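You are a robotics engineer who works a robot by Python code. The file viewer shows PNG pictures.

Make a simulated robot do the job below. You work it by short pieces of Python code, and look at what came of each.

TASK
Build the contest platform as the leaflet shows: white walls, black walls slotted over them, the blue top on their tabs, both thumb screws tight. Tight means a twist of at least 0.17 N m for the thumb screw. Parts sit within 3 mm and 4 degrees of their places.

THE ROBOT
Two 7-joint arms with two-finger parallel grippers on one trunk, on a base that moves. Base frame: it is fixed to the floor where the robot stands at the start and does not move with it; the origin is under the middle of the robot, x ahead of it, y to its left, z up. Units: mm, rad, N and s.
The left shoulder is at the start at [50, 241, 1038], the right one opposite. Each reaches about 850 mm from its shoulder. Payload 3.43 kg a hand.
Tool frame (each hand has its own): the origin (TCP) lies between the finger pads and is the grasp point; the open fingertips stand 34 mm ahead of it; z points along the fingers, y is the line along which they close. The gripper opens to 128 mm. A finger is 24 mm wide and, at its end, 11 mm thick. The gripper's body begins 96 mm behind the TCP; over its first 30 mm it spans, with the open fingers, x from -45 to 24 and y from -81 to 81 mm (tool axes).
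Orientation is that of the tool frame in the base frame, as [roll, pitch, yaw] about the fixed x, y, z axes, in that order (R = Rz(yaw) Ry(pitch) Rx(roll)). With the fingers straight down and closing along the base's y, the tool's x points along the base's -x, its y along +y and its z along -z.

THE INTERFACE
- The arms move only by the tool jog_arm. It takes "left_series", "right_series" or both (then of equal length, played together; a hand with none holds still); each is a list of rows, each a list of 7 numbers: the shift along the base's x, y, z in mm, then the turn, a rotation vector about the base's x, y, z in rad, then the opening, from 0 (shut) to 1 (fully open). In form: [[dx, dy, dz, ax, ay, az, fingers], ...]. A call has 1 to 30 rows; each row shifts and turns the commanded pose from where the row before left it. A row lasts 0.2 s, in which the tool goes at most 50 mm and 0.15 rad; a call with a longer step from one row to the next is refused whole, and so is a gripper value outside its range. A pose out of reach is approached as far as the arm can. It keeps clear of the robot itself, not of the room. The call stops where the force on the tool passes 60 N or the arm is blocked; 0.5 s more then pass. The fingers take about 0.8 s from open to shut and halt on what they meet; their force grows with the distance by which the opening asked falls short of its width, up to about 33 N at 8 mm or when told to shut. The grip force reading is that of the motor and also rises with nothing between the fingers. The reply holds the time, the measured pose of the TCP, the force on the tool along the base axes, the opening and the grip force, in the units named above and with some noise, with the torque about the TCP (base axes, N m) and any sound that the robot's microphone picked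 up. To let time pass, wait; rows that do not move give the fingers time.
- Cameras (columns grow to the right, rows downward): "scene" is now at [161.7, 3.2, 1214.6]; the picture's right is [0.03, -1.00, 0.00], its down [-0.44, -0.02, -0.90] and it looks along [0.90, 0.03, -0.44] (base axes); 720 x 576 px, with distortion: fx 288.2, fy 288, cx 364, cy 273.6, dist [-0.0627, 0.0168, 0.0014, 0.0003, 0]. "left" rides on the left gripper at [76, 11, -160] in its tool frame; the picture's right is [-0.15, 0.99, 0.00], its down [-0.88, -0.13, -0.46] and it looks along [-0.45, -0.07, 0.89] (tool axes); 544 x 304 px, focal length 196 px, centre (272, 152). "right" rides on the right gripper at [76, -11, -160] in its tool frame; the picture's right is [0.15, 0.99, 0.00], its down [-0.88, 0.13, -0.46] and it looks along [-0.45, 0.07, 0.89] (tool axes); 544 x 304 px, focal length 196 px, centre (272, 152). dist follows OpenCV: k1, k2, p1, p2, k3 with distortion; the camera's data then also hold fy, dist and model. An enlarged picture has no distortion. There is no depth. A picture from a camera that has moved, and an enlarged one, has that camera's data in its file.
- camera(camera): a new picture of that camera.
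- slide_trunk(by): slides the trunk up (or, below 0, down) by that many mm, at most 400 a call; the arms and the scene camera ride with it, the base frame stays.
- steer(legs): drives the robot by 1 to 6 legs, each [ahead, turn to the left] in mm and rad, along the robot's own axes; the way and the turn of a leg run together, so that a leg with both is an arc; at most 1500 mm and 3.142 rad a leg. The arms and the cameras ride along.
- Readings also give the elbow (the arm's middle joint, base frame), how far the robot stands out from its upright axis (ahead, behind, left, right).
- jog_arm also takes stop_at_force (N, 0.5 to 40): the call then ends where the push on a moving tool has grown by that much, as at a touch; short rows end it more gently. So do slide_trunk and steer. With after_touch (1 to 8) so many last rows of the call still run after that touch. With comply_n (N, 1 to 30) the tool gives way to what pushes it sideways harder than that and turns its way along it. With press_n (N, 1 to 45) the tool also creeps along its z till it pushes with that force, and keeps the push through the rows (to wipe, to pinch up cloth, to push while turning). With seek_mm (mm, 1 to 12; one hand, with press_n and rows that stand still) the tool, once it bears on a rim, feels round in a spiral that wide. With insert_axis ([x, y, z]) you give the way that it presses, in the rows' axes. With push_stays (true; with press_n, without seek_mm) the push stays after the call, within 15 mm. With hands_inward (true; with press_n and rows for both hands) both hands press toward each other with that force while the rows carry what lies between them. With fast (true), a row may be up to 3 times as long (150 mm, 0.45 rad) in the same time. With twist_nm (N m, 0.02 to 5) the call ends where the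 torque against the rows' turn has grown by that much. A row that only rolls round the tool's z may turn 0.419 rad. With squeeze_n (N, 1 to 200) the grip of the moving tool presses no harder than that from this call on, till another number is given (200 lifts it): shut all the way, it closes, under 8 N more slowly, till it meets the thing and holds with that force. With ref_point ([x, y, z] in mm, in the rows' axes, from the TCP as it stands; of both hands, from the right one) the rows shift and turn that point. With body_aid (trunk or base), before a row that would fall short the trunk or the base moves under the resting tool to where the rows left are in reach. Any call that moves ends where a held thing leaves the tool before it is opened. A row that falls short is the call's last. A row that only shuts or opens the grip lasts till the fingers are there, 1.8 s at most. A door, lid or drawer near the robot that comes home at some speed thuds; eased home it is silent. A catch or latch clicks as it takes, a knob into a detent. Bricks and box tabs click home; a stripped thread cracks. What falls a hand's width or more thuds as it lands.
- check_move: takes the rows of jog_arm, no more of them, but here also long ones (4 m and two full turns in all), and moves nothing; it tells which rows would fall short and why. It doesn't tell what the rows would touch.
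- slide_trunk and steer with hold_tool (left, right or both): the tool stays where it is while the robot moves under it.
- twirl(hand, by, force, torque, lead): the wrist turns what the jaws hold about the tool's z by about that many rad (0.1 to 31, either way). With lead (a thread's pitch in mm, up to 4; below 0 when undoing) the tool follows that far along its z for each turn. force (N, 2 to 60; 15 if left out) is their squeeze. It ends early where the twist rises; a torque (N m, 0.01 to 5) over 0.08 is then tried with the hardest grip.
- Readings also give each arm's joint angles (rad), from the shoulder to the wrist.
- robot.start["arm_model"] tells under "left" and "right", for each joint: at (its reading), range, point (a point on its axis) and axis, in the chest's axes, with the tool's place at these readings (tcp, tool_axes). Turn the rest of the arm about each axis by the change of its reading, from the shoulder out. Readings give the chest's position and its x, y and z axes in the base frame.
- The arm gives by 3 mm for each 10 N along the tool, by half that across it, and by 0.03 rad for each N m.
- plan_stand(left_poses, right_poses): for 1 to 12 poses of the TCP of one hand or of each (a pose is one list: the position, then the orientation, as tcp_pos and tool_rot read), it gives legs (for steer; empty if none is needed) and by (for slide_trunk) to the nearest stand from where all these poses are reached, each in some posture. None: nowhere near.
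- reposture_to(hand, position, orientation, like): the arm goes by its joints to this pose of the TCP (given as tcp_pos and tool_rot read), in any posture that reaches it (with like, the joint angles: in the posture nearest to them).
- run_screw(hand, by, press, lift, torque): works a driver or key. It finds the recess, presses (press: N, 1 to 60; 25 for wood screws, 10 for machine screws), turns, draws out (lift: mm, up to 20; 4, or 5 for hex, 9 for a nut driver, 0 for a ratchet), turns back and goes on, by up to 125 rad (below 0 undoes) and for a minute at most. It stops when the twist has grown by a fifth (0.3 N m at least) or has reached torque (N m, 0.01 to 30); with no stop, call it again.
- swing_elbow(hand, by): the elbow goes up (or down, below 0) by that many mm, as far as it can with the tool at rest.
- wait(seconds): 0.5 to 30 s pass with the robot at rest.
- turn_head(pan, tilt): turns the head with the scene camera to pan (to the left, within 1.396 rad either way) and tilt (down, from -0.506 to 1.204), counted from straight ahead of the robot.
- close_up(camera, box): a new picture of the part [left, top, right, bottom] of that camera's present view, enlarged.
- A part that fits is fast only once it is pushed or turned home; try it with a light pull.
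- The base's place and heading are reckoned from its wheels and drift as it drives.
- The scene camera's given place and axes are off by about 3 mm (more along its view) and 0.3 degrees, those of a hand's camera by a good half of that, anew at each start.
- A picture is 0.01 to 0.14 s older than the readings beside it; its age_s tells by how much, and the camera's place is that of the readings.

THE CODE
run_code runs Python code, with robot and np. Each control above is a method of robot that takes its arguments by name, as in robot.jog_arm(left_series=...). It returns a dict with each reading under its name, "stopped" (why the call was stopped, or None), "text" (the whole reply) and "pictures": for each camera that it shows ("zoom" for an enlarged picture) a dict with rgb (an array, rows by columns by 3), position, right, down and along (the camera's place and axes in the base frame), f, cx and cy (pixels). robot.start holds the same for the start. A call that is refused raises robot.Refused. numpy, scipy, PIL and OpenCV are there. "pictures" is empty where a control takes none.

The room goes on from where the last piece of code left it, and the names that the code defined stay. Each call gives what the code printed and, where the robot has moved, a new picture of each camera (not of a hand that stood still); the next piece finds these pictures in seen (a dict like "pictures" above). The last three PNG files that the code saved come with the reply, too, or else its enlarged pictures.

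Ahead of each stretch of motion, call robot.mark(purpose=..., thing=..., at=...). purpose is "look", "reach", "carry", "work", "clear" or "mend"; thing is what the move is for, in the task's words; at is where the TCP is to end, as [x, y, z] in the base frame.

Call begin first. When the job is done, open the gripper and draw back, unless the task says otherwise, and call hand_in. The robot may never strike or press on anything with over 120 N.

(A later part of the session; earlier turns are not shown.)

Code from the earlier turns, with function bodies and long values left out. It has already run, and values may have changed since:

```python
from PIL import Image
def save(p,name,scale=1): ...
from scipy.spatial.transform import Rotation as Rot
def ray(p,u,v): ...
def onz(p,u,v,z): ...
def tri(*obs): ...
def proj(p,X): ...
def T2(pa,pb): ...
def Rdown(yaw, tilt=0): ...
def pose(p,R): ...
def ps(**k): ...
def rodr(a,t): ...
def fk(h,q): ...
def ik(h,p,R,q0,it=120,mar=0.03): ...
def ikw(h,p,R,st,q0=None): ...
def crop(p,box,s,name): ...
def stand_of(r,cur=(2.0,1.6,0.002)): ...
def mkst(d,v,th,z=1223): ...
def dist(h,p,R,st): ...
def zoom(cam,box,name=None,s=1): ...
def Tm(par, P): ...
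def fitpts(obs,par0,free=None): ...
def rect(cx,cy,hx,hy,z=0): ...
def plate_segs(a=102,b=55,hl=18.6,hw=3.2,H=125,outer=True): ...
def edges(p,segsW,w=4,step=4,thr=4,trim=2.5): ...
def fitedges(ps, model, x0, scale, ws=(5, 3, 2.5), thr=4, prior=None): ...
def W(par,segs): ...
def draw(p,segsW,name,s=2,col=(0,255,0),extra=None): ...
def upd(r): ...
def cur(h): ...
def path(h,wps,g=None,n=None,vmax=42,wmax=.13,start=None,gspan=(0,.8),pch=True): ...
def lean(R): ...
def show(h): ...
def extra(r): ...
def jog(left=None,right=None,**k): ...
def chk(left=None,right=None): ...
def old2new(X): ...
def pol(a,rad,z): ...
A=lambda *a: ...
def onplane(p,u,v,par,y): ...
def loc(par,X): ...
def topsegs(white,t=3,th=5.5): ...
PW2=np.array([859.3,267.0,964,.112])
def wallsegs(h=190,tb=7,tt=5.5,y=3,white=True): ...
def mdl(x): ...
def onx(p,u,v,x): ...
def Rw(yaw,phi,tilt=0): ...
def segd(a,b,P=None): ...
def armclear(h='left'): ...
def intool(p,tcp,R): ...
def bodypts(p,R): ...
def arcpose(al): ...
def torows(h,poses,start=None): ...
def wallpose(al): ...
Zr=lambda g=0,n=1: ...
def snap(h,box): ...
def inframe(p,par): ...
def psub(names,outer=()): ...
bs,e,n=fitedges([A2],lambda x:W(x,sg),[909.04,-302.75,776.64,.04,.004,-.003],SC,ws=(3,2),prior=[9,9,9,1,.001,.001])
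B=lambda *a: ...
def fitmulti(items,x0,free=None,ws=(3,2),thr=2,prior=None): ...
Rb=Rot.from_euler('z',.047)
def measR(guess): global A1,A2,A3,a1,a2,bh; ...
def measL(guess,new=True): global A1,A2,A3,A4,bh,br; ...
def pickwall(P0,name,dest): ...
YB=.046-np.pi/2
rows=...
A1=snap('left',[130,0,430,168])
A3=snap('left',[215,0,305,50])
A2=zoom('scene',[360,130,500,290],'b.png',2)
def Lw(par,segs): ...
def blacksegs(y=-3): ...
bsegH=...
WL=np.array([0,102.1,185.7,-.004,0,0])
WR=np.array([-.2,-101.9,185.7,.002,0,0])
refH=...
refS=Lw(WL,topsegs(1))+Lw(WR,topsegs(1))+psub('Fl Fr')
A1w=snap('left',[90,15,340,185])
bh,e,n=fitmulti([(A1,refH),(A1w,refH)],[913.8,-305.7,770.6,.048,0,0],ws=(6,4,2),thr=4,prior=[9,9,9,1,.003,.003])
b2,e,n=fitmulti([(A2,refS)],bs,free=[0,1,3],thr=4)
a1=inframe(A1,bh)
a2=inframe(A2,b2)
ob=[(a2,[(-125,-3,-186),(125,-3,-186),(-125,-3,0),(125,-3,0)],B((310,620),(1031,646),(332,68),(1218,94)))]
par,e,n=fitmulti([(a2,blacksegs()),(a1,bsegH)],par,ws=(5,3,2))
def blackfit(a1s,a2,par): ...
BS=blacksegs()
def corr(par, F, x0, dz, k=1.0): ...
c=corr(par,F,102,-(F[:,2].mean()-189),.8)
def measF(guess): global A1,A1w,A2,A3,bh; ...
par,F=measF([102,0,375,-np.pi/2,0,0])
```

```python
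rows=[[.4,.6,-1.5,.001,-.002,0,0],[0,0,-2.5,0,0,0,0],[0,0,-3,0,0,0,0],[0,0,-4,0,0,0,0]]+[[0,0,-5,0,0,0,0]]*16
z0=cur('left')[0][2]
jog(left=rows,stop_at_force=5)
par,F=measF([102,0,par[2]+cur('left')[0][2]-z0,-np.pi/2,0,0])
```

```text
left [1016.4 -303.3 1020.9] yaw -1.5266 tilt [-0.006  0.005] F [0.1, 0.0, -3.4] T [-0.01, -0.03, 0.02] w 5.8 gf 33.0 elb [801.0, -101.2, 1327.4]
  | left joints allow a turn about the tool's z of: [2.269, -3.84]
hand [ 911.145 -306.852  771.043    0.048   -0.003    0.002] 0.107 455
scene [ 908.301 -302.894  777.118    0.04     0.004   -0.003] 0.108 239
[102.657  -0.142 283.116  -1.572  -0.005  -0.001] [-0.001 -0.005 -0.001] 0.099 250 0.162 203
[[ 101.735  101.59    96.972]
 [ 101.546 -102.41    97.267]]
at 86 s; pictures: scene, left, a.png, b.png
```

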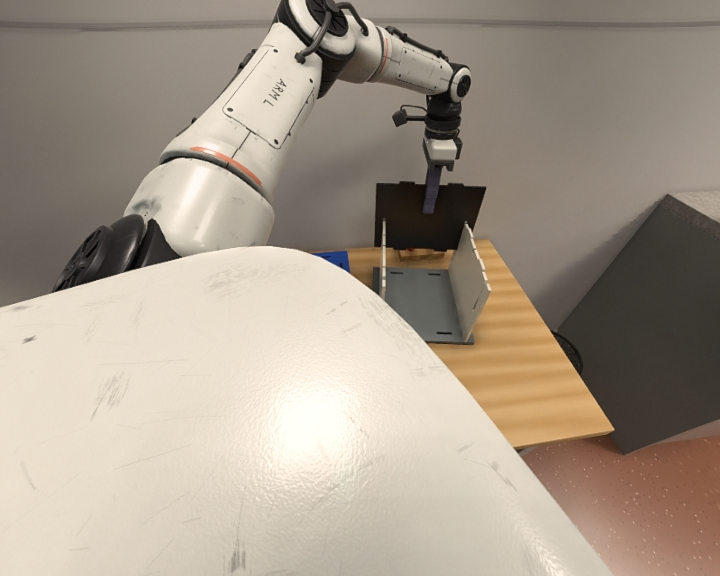

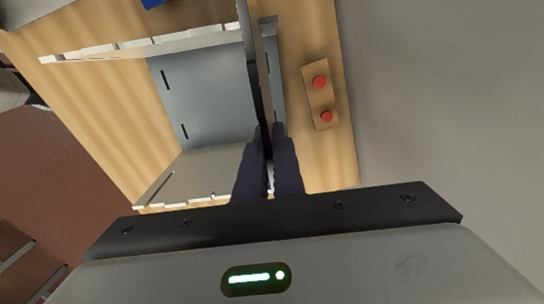

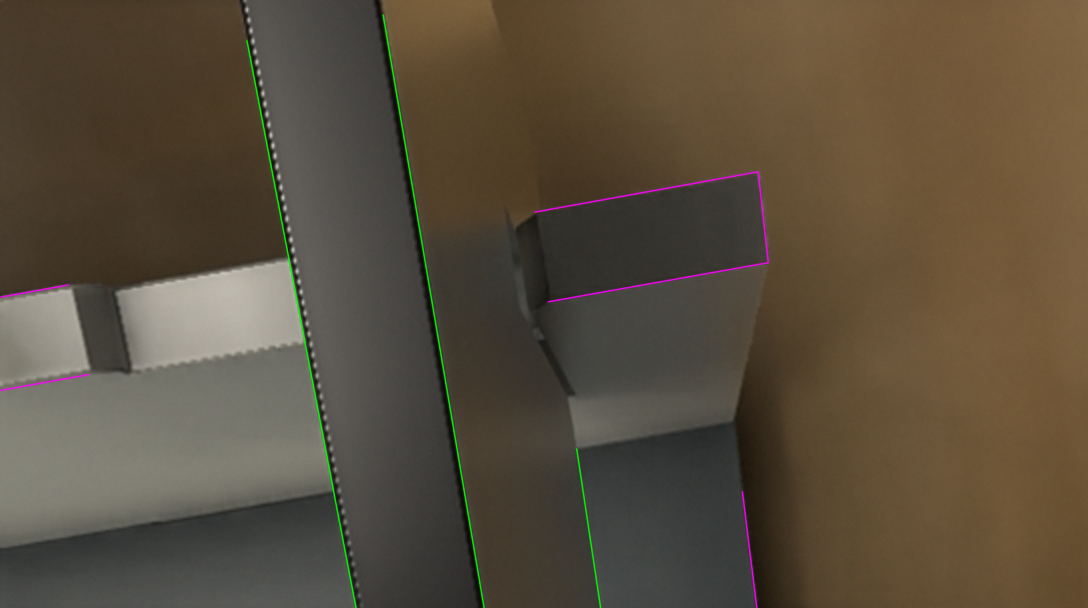

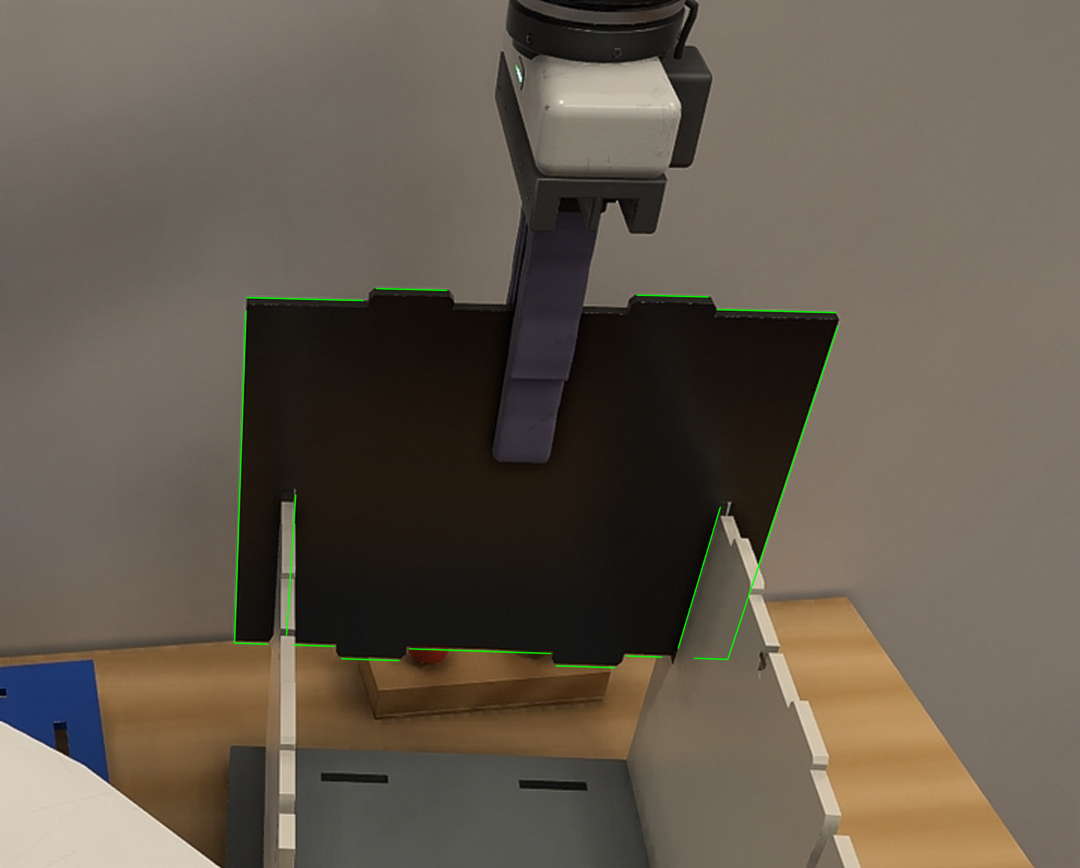

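```python
rows=[[-.2,.1,-2,0,-.002,0,0],[0,0,-3,0,0,0,0],[0,0,-3,0,0,0,0],[0,0,-4,0,0,0,0]]+[[0,0,-5,0,0,0,0]]*14+[[0,0,-3,0,0,0,0]]+[[0,0,-1.8,0,0,0,0]]*10
z0=cur('left')[0][2]
jog(left=rows,stop_at_force=7)
par,F=measF([102,0,par[2]+cur('left')[0][2]-z0,-np.pi/2,0,0])
```

```text
left [1013.7 -301.9  923.2] yaw -1.5276 tilt [-0.006 -0.004] F [0.3, 0.8, -3.0] T [0.01, 0.05, -0.03] w 5.8 gf 32.8 elb [795.8, -160.2, 1302.3]
STOPPED stopped in row 29 (left hand): the force on the tool changed by as much as was asked; the commanded pose now lies on the row's line, as far along as the tool got
  | left joints allow a turn about the tool's z of: [2.094, -3.84]
  | stopped in row 29 (left hand): the force on the tool changed by as much as was asked; the commanded pose now lies on the row's line, as far along as the tool got
hand [ 910.622 -305.473  770.78     0.05    -0.002    0.002] 0.123 315
scene [ 908.125 -302.688  777.118    0.04     0.004   -0.003] 0.222 232
[101.853  -0.486 185.242  -1.575   0.001  -0.001] [-0.004  0.001 -0.001] 0.139 192 0.172 154
[[ 102.373  101.248   -0.902]
 [ 101.529 -102.75    -0.613]]
at 93 s; pictures: scene, left, a.png, b.png
```

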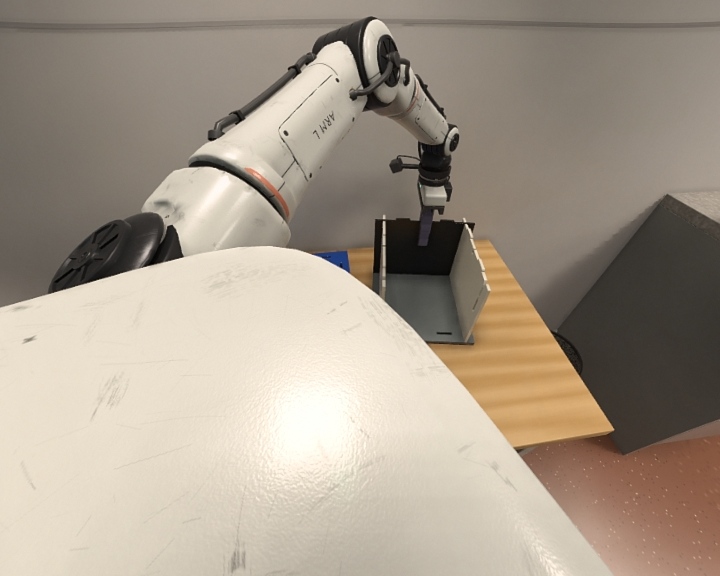

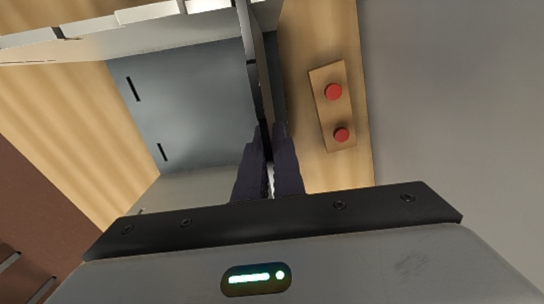

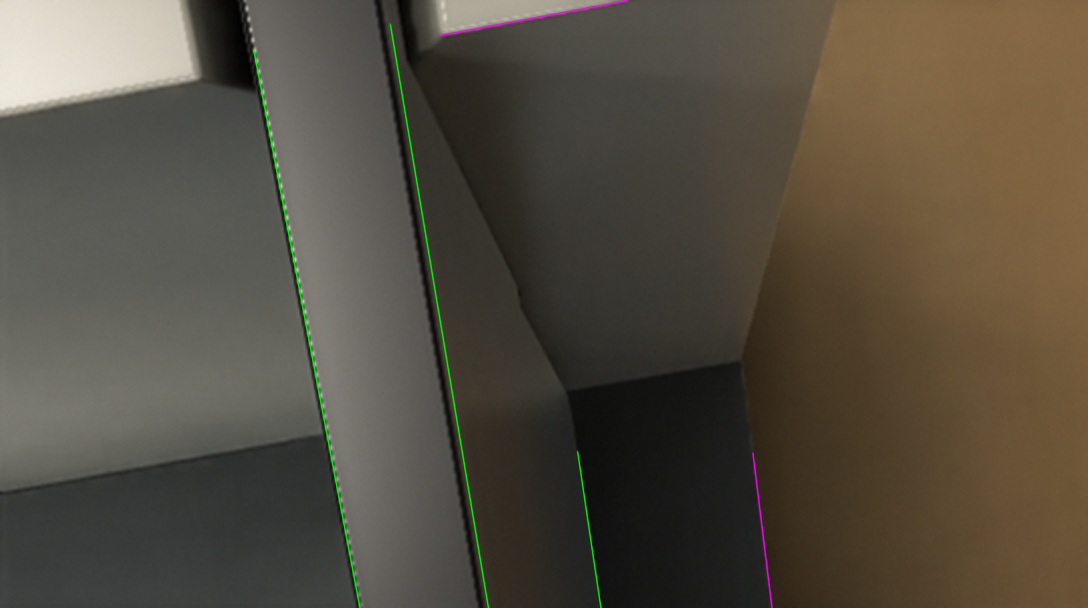

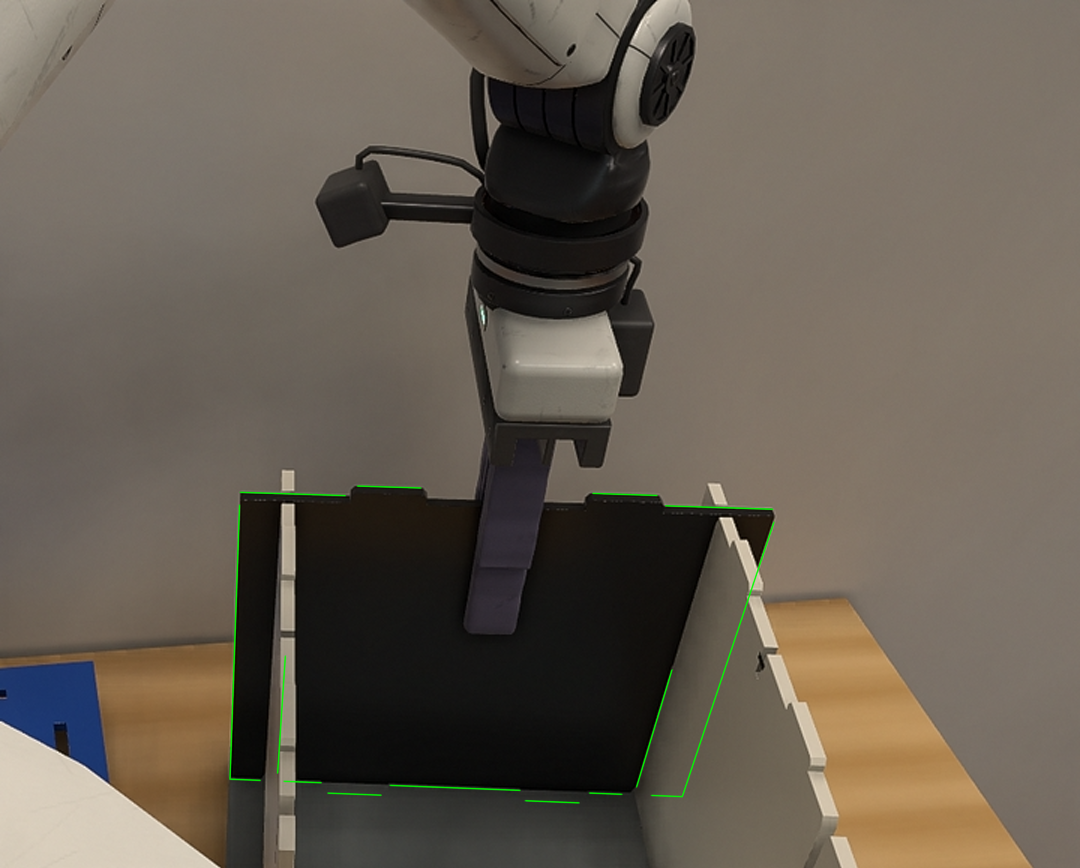

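```python
SEAT_F=cur('left');p0=SEAT_F[0]
SCR=snap('left',[290,55,390,160])
robot.mark(purpose='clear',thing='black wall',at=[float(v) for v in p0+[0,0,92]])
jog(left=Zr(34/128,2))
PB1=np.array([*Tm(PW2,[0,173.5,0]),.112]);TL=.08;tg=Tm(PB1,[-6,-2,60])
rows=path('left',[(p0+[0,0,92],Rdown(YB)),(p0+[-12,40,120],Rdown(YB+.1)),([945,60,1060],Rdown(-.5)),(tg+[10,-35,15],Rw(.112,.03,TL)),(tg,Rw(.112,.036,TL))],vmax=44)
print(len(rows))
if 'every row' in chk(left=rows):
    robot.mark(purpose='reach',thing='second black wall',at=[float(v) for v in Tm(PB1,[0,2,-32])])
    jog(left=rows);armclear()
    w=snap('left',[170,0,400,200]);w1=snap('left',[200,0,380,100])
    draw(w,W(PB1,topsegs(0)),'a.png',2.5)
```

```text
left [1013.8 -301.9  923.2] yaw -1.5276 tilt [-0.006 -0.004] F [-0.3, 0.5, -0.6] T [0.02, 0.02, -0.03] w 33.6 gf 0.1 elb [795.8, -160.2, 1302.3]
  | left_mean force: [0.2, 0.2, -0.54]
  | right_mean force: [-0.2, 0.13, 0.24]
  | left joints allow a turn about the tool's z of: [2.094, -3.84]
22
every row is in reach
left [ 833.1  437.8 1022.6] yaw 0.1148 tilt [ 0.037 -0.074] F [-0.4, -0.1, 1.2] T [0.01, -0.01, -0.01] w 33.6 gf 0.1 elb [608.9, 215.9, 1313.7]
  | left joints allow a turn about the tool's z of: [2.443, -3.665]
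leaflet clearance upper/fore/hand 255 276 265 q [1.08, 2.354, -1.995, 0.782, 2.409, -1.253, -0.635]
at 99 s; pictures: scene, left, a.png
```

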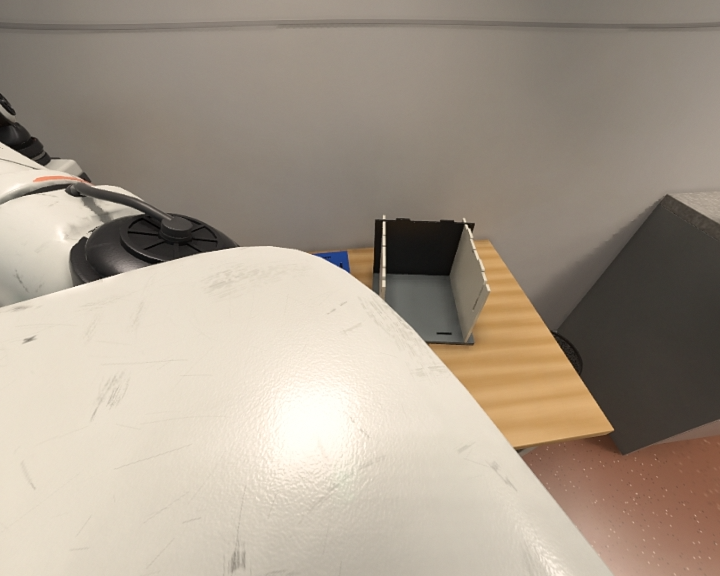

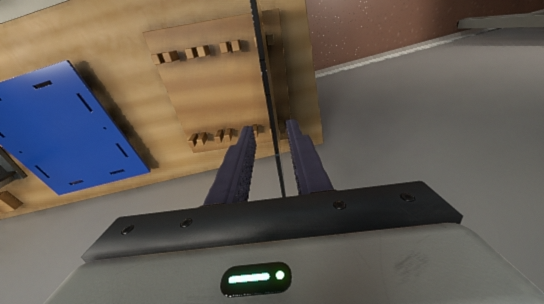

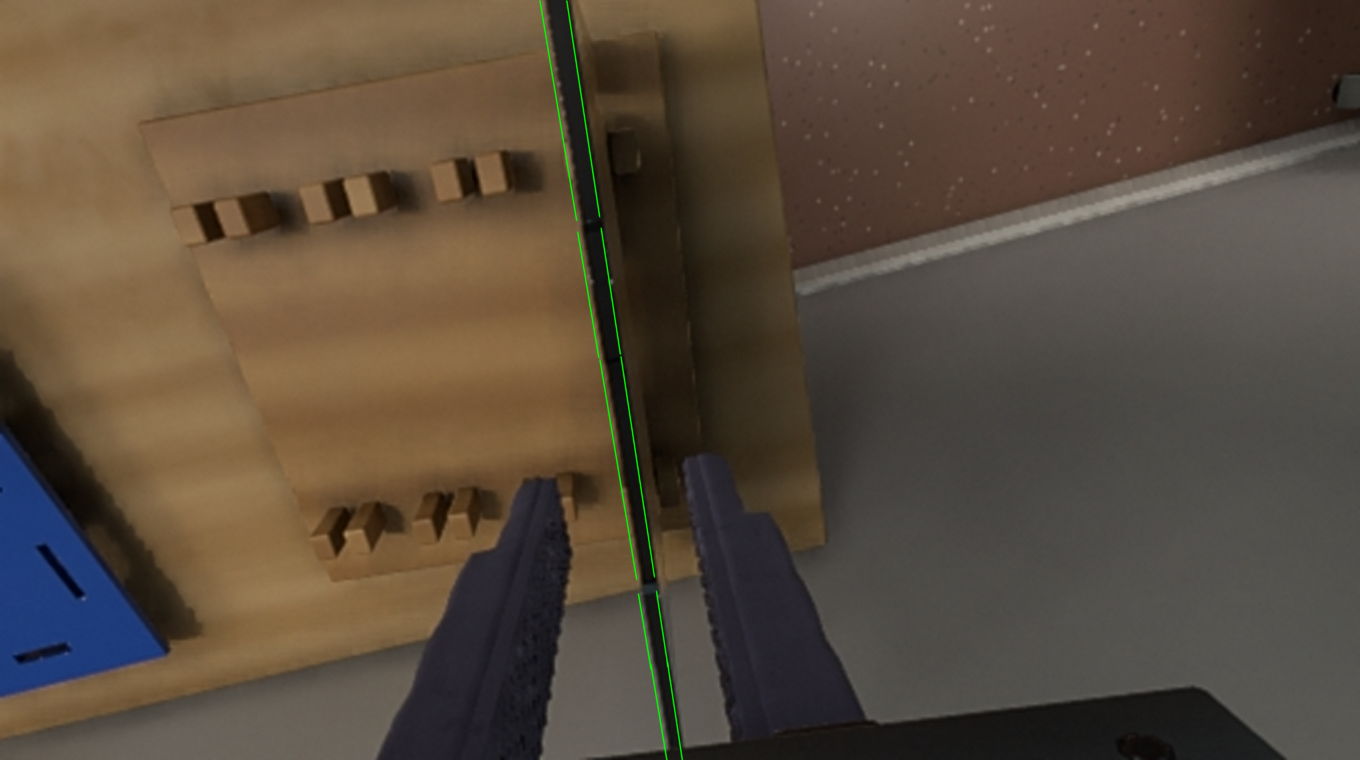

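```python
par,e,n=fitmulti([(w,topsegs(0)[:-4]),(w1,topsegs(0)[:-4])],PB1,free=[1,3],thr=4);print(par,e,n)
assert abs(par[1]-PB1[1])<2 and abs(par[3]-.112)<.01
ln=.034;WP=np.array([*par[:4],ln,0]);gp=Tm(WP,[0,.6,-32]);print(gp)
rows=path('left',[(gp,Rw(WP[3],ln,TL))],vmax=28,g=22/128)
assert 'every row' in chk(left=rows)
jog(left=rows)
assert np.linalg.norm(cur('left')[0]-gp)<3
jog(left=Zr(0,2))
H0=snap('left',[130,0,400,205])
tgtN=SEAT_F[0]+Rb.apply([-204,0,0]);print(tgtN)
robot.mark(purpose='carry',thing='second black wall',at=[float(v) for v in tgtN])
jog(left=[[0,.4,3,0,0,0,0]]+[[0,.4,5,-.0015,0,0,0]]*9,stop_at_force=9)
H1=snap('left',[130,0,400,205])
Image.fromarray(np.hstack([H0['rgb'][:,170:350],H1['rgb'][:,170:350]])).resize((360*2,304*2),Image.LANCZOS).save('a.png')
p0=cur('left')[0]
rows=path('left',[([842,428,1030],Rdown(.112,TL)),([890,240,1085],Rdown(-.1,TL)),([910,-40,1150],Rdown(-1.0,TL)),(tgtN+[14,32,227],Rdown(YB,TL)),(tgtN+[0,0,200],Rdown(YB,TL))],vmax=38,wmax=.12)
print(len(rows));chk(left=rows);print(np.c_[p0+np.cumsum(np.array(rows)[:,:3],0),.11+np.cumsum(np.array(rows)[:,5])][10:])
```

```text
[839.909 440.521 964.      0.113] 0.27 240
[839.719 442.198 932.039]
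every row is in reach
left [840.4 440.8 933.6] yaw 0.1146 tilt [ 0.047 -0.074] F [-0.9, -0.6, -0.8] T [-0.02, 0.01, 0.03] w 23.0 gf 0.1 elb [621.2, 226.3, 1255.6]
  | left joints allow a turn about the tool's z of: [2.443, -3.665]
left [840.6 440.5 933.4] yaw 0.1144 tilt [ 0.045 -0.072] F [0.5, 0.2, -0.1] T [-0.04, 0.02, -0.06] w 5.9 gf 32.8 elb [621.2, 226.3, 1255.6]
  | left_mean force: [0.07, -0.13, 0.07]
  | right_mean force: [0.07, 0.04, -0.02]
  | left joints allow a turn about the tool's z of: [2.443, -3.665]
[ 809.925 -311.484  923.2  ]
left [841.7 444.8 980.3] yaw 0.1135 tilt [ 0.034 -0.073] F [0.2, -0.3, -3.5] T [0.03, 0.01, 0.01] w 5.9 gf 32.9 elb [620.1, 222.7, 1275.3]
  | left joints allow a turn about the tool's z of: [2.269, -3.665]
25
every row is in reach
[[ 902.188  122.267 1119.989   -0.438]
 [ 904.736   90.492 1129.073   -0.556]
 [ 906.831   59.193 1136.999   -0.674]
 [ 908.491   26.99  1143.609   -0.793]
 [ 909.639   -8.031 1148.406   -0.911]
 [ 909.913  -45.461 1150.009   -1.018]
 [ 905.25   -82.606 1150.062   -1.119]
 [ 895.31  -118.728 1150.105   -1.221]
 [ 882.043 -153.778 1150.139   -1.316]
 [ 866.786 -188.015 1150.166   -1.401]
 [ 850.565 -221.808 1150.186   -1.47 ]
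 [ 834.394 -255.626 1150.197   -1.517]
 [ 819.801 -289.313 1146.546   -1.528]
 [ 812.648 -305.472 1129.849   -1.528]
 [ 809.925 -311.484 1123.2     -1.528]]
at 104 s; pictures: scene, left, a.png
```

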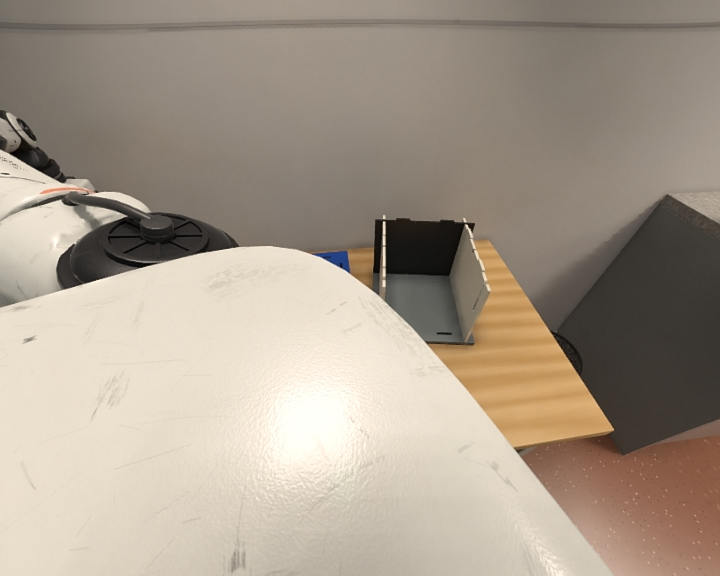

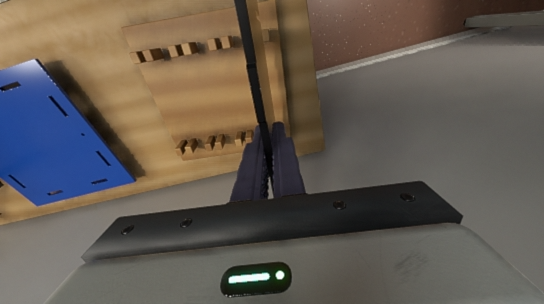

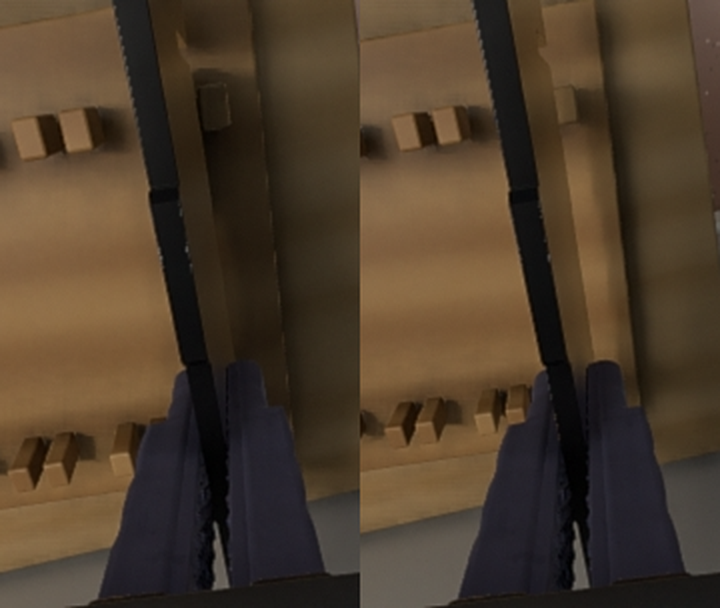

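```python
jog(left=rows);armclear()
A1=snap('left',[130,0,430,168])
A1w=snap('left',[200,0,460,170]);save(A1w,'a.png',2.5)
A3=snap('left',[215,0,305,50]);save(A3,'c.png',2)
A2=zoom('scene',[360,150,540,310],'b.png',2)
```

```text
left [ 809.  -310.8 1123.8] yaw -1.5287 tilt [-0.081 -0.002] F [0.0, 0.0, -3.3] T [-0.02, -0.04, -0.01] w 5.9 gf 32.9 elb [755.6, 2.2, 1397.4]
  | left joints allow a turn about the tool's z of: [2.967, -3.316]
leaflet clearance upper/fore/hand 257 363 248 q [-0.314, 2.211, 0.361, 1.85, 2.161, -1.314, -0.075]
at 109 s; pictures: scene, left, a.png, c.png, b.png
```

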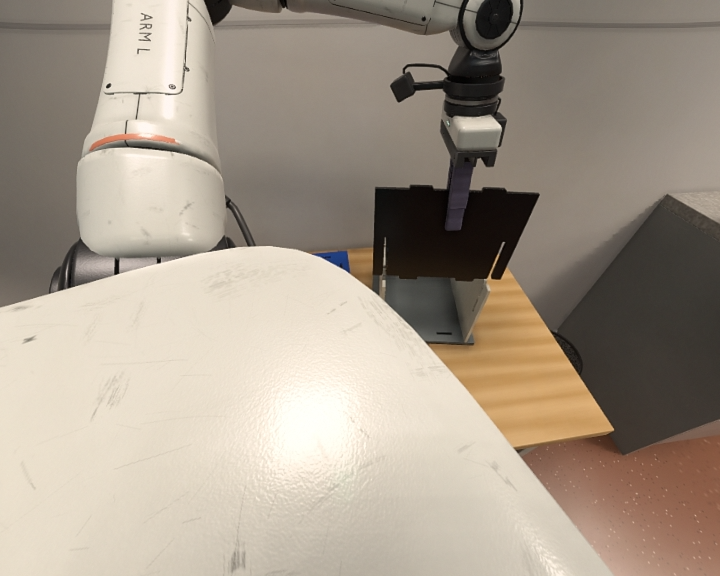

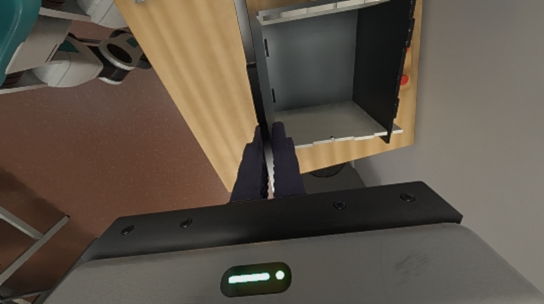

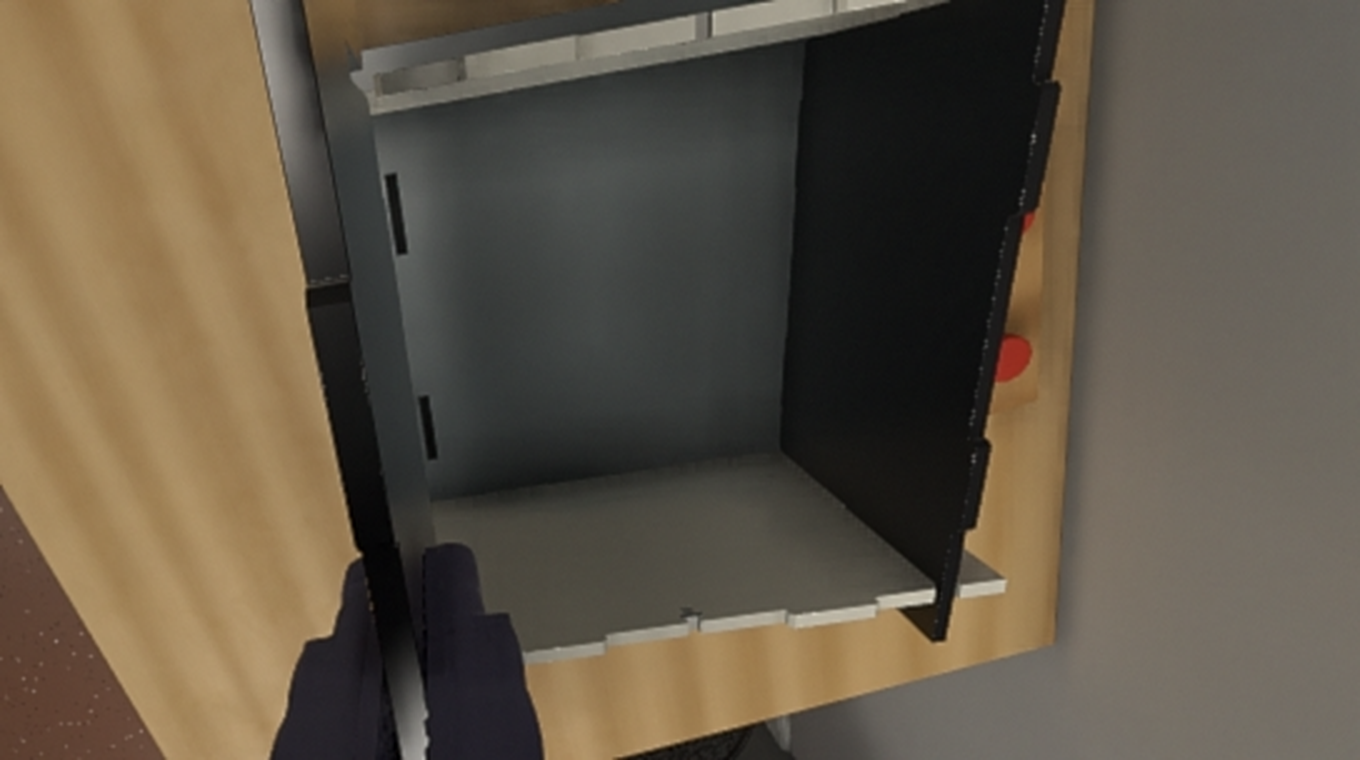

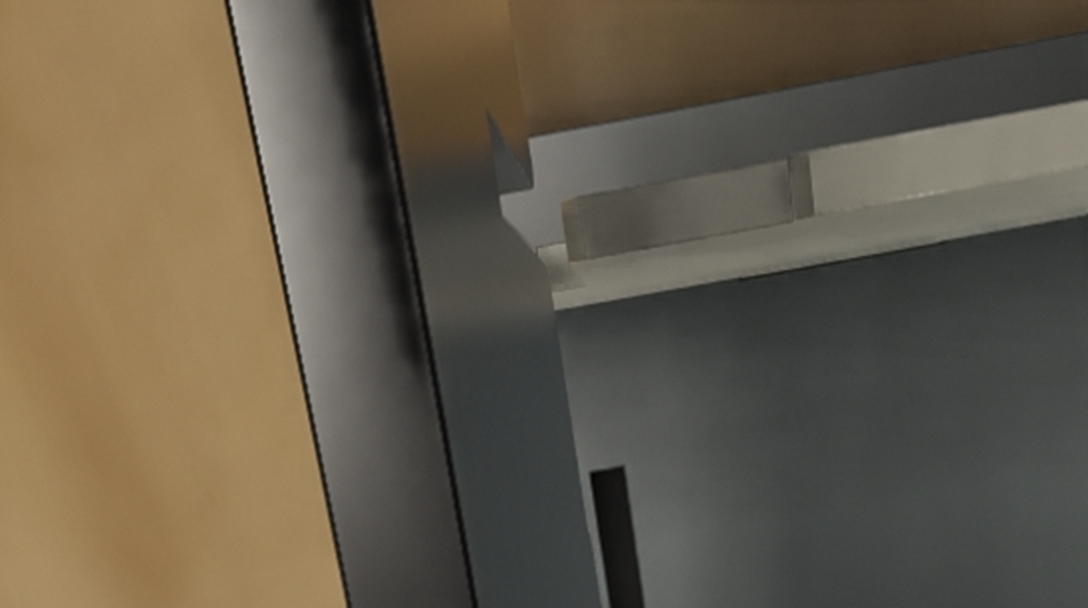

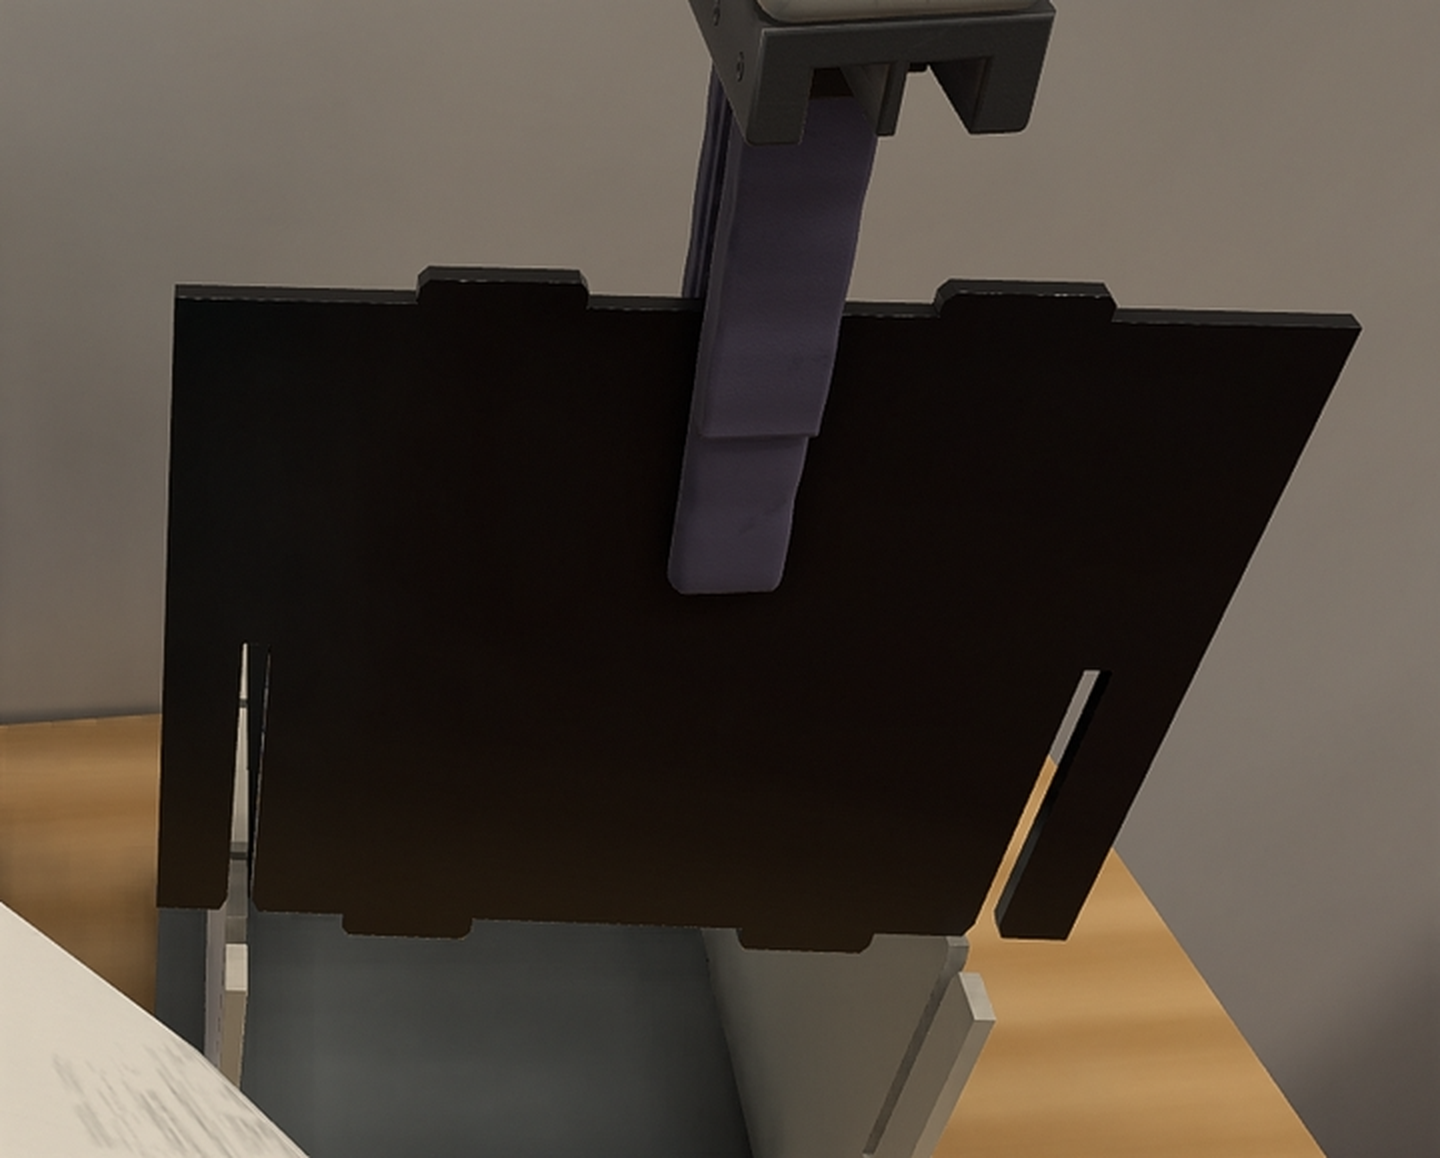

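```python
WL=np.array([0,101.9,185.7,-.003,0,0]);WR=np.array([-.2,-102.1,185.7,.001,0,0])
refHN=Lw(WL,[s for s in topsegs(1) if -100<s[0][0]<72]+[((-98.7,-3,-3.5),(-98.7,3,-3.5))])+Lw(WR,[s for s in topsegs(1) if -72<s[0][0]])+psub('Nl Nr')
ends=[((-125,y,0),(-107.3,y,0)) for y in(-3,3)]+[((-125,3,0),(-125,-3,0)),((-107.3,3,0),(-107.3,-3,0))]
refSN=Lw(WL,ends)+Lw(WR,ends+[((-125,-3,0),(-125,-3,-80))])
bsegH=[((-105,y,0),(-74,y,0)) for y in(-3,3)]+[((-71,y,5.6),(-39,y,5.6)) for y in(-3,3)]+[((-34,y,0),(-20,y,0)) for y in(-3,3)]+[((-97,3,-186),(-77,3,-186)),((-35,3,-186),(30,3,-186)),((-113,3,-186),(-107,3,-186))]
def measN(guess,new=True):
    global bh,A1,A2,A3,A1w
    if new: A1=snap('left',[130,0,430,168]);A3=snap('left',[215,0,305,50]);A2=zoom('scene',[360,150,540,310]);A1w=snap('left',[200,0,460,170])
    bh,e,n=fitmulti([(A1,refHN),(A1w,refHN)],bh,ws=(6,4,2),thr=4,prior=[9,9,9,1,.003,.003]);print('hand',bh,e,n)
    b2,e,n=fitmulti([(A2,refSN)],bs,free=[0,1],thr=4);print('scene',b2,e,n)
    a1=inframe(A1,bh);a2=inframe(A2,b2);a3=inframe(A3,bh)
    par,F=blackfit([a1,a3],a2,np.array(guess,float))
    draw(a3,W(par,bsegH),'a.png',2,extra=np.array(refHN));draw(a2,W(par,BS),'b.png',1.5,extra=np.array(refSN))
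    return par,F
par,F=measN([-103.5,-.5,385,-np.pi/2-.003,0,0],False)
```

```text
hand [ 911.054 -307.827  761.642    0.048   -0.002    0.   ] 0.15 303
scene [ 908.313 -302.142  777.118    0.04     0.004   -0.003] 0.154 47
[-103.271    1.225  384.602   -1.574   -0.003   -0.004] [-0.003 -0.003 -0.004] 0.194 288 0.077 248
[[-103.404  102.426  198.166]
 [-104.086 -101.571  199.042]]
at 109 s; pictures: a.png, b.png
```

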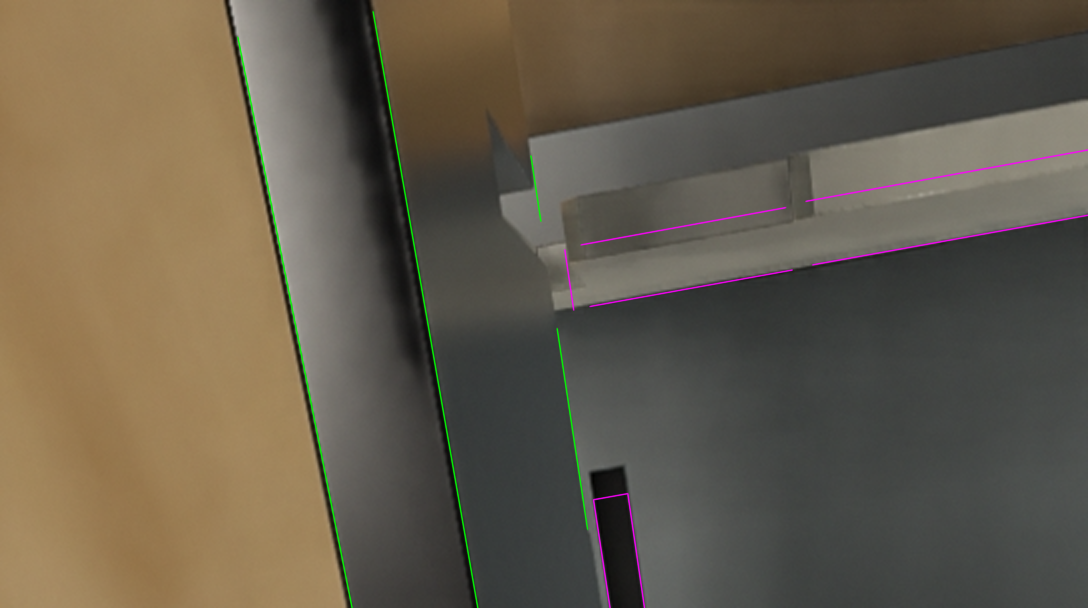

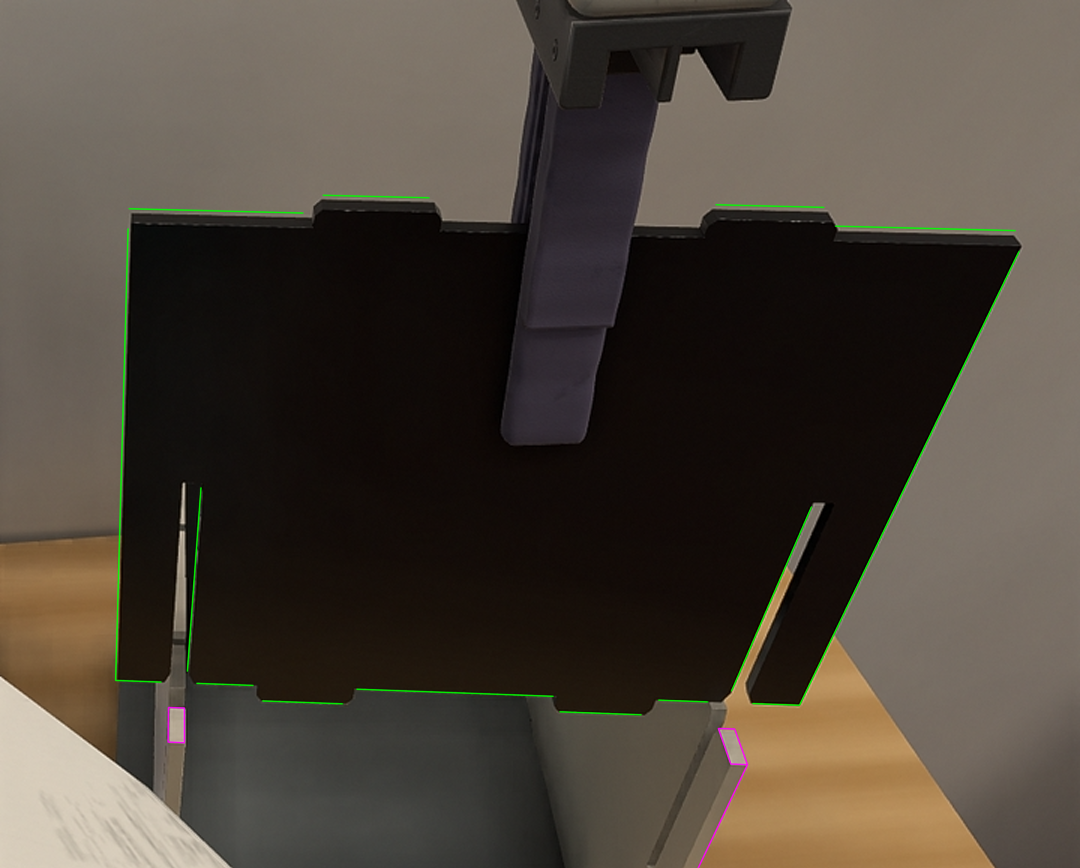

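```python
jog(left=[[1.1,-.3,-6.5,.001,0,.0015,0],[.5,-.1,-3,0,0,.0005,0]]+Zr(0,1))
bh=np.array([911.3,-303.2,770.5,.049,0,.001])
par,F=measN([-102,0,375,-np.pi/2,0,0])
```

```text
left [ 812.4 -311.9 1114.9] yaw -1.5288 tilt [-0.08  -0.001] F [-0.1, -0.7, -3.4] T [0.0, 0.02, 0.01] w 5.9 gf 33.2 elb [759.9, 0.2, 1397.0]
  | left joints allow a turn about the tool's z of: [2.967, -3.316]
hand [ 910.876 -303.479  769.7      0.048   -0.       0.001] 0.105 371
scene [ 908.311 -302.181  777.118    0.04     0.004   -0.003] 0.161 47
[-101.184    0.31   374.524   -1.572   -0.004   -0.002] [-0.001 -0.004 -0.002] 0.06 300 0.129 291
[[-101.84   101.883  188.291]
 [-102.025 -102.117  188.76 ]]
at 110 s; pictures: scene, left, a.png, b.png
```

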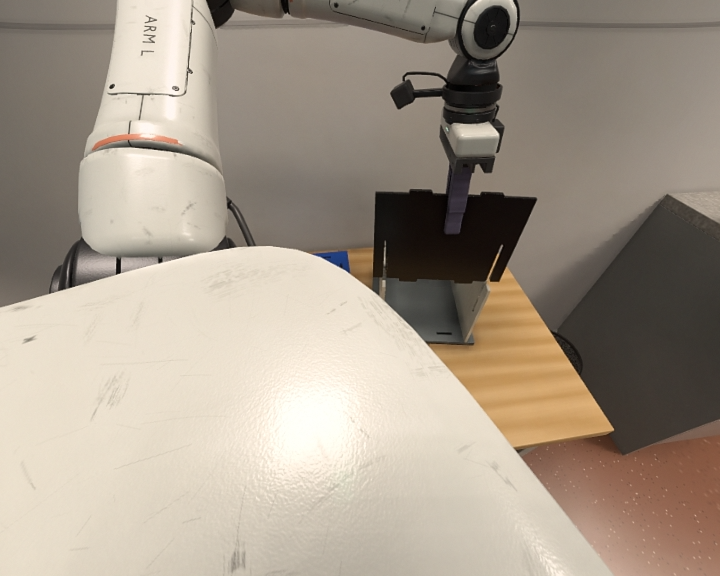

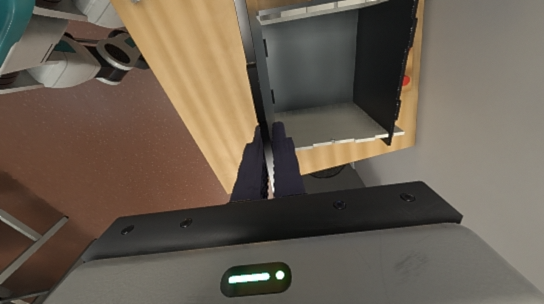

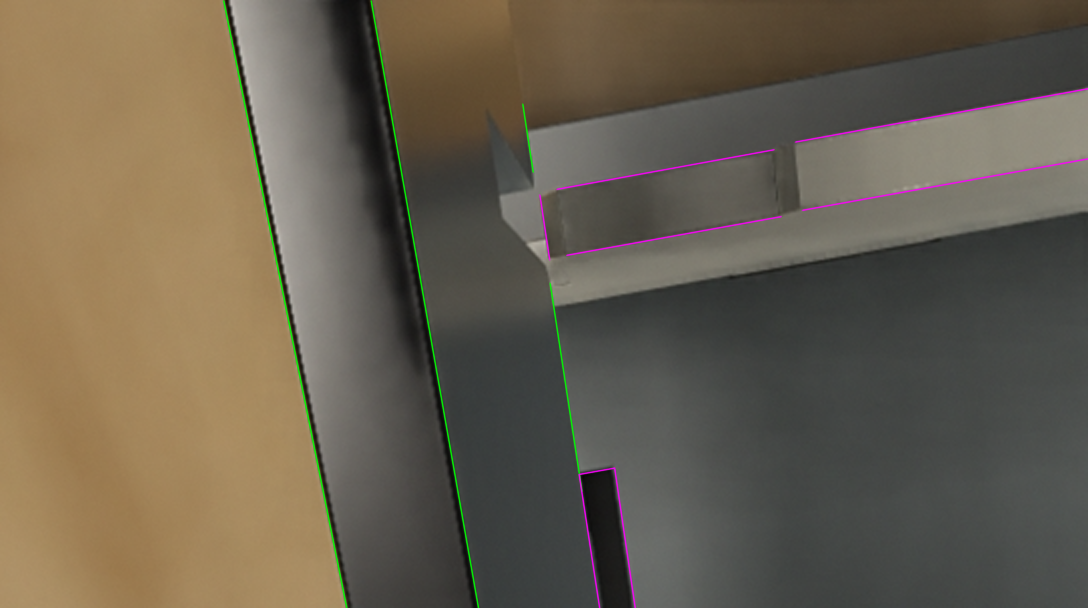

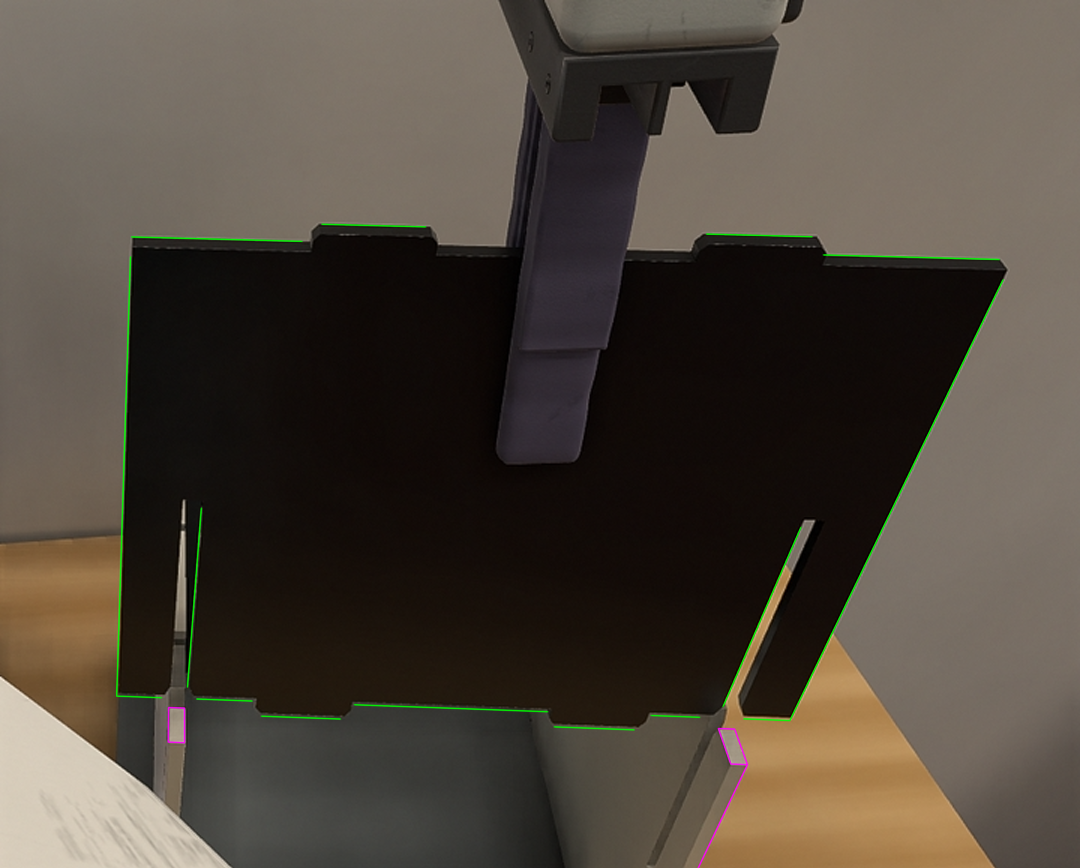

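```python
rows=[[0,0,-2,0,0,0,0],[0,0,-3,0,0,0,0],[0,0,-4,0,0,0,0]]+[[-.03,0,-10,0,-.0001,0,0]]*16+[[0,0,-5,0,0,0,0],[0,0,-3,0,0,0,0]]+[[0,0,-2,0,0,0,0]]*9
z0=cur('left')[0][2]
jog(left=rows,stop_at_force=7);armclear()
A2=zoom('scene',[360,205,510,355],'b.png',2)
A4=zoom('right',[400,40,544,160],'c.png',2)
```

```text
left [ 811.  -311.7  924.7] yaw -1.5288 tilt [-0.08  -0.001] F [-1.1, 0.4, -2.5] T [0.02, 0.01, 0.0] w 5.9 gf 32.7 elb [796.1, -57.0, 1347.1]
STOPPED stopped in row 30 (left hand): the force on the tool changed by as much as was asked; the commanded pose now lies on the row's line, as far along as the tool got
  | left joints allow a turn about the tool's z of: [3.142, -3.142]
  | stopped in row 30 (left hand): the force on the tool changed by as much as was asked; the commanded pose now lies on the row's line, as far along as the tool got
leaflet clearance upper/fore/hand 247 244 223 q [-0.775, 2.211, 0.272, 1.918, 1.861, -0.806, 0.066]
at 119 s; pictures: scene, left, b.png, c.png
```

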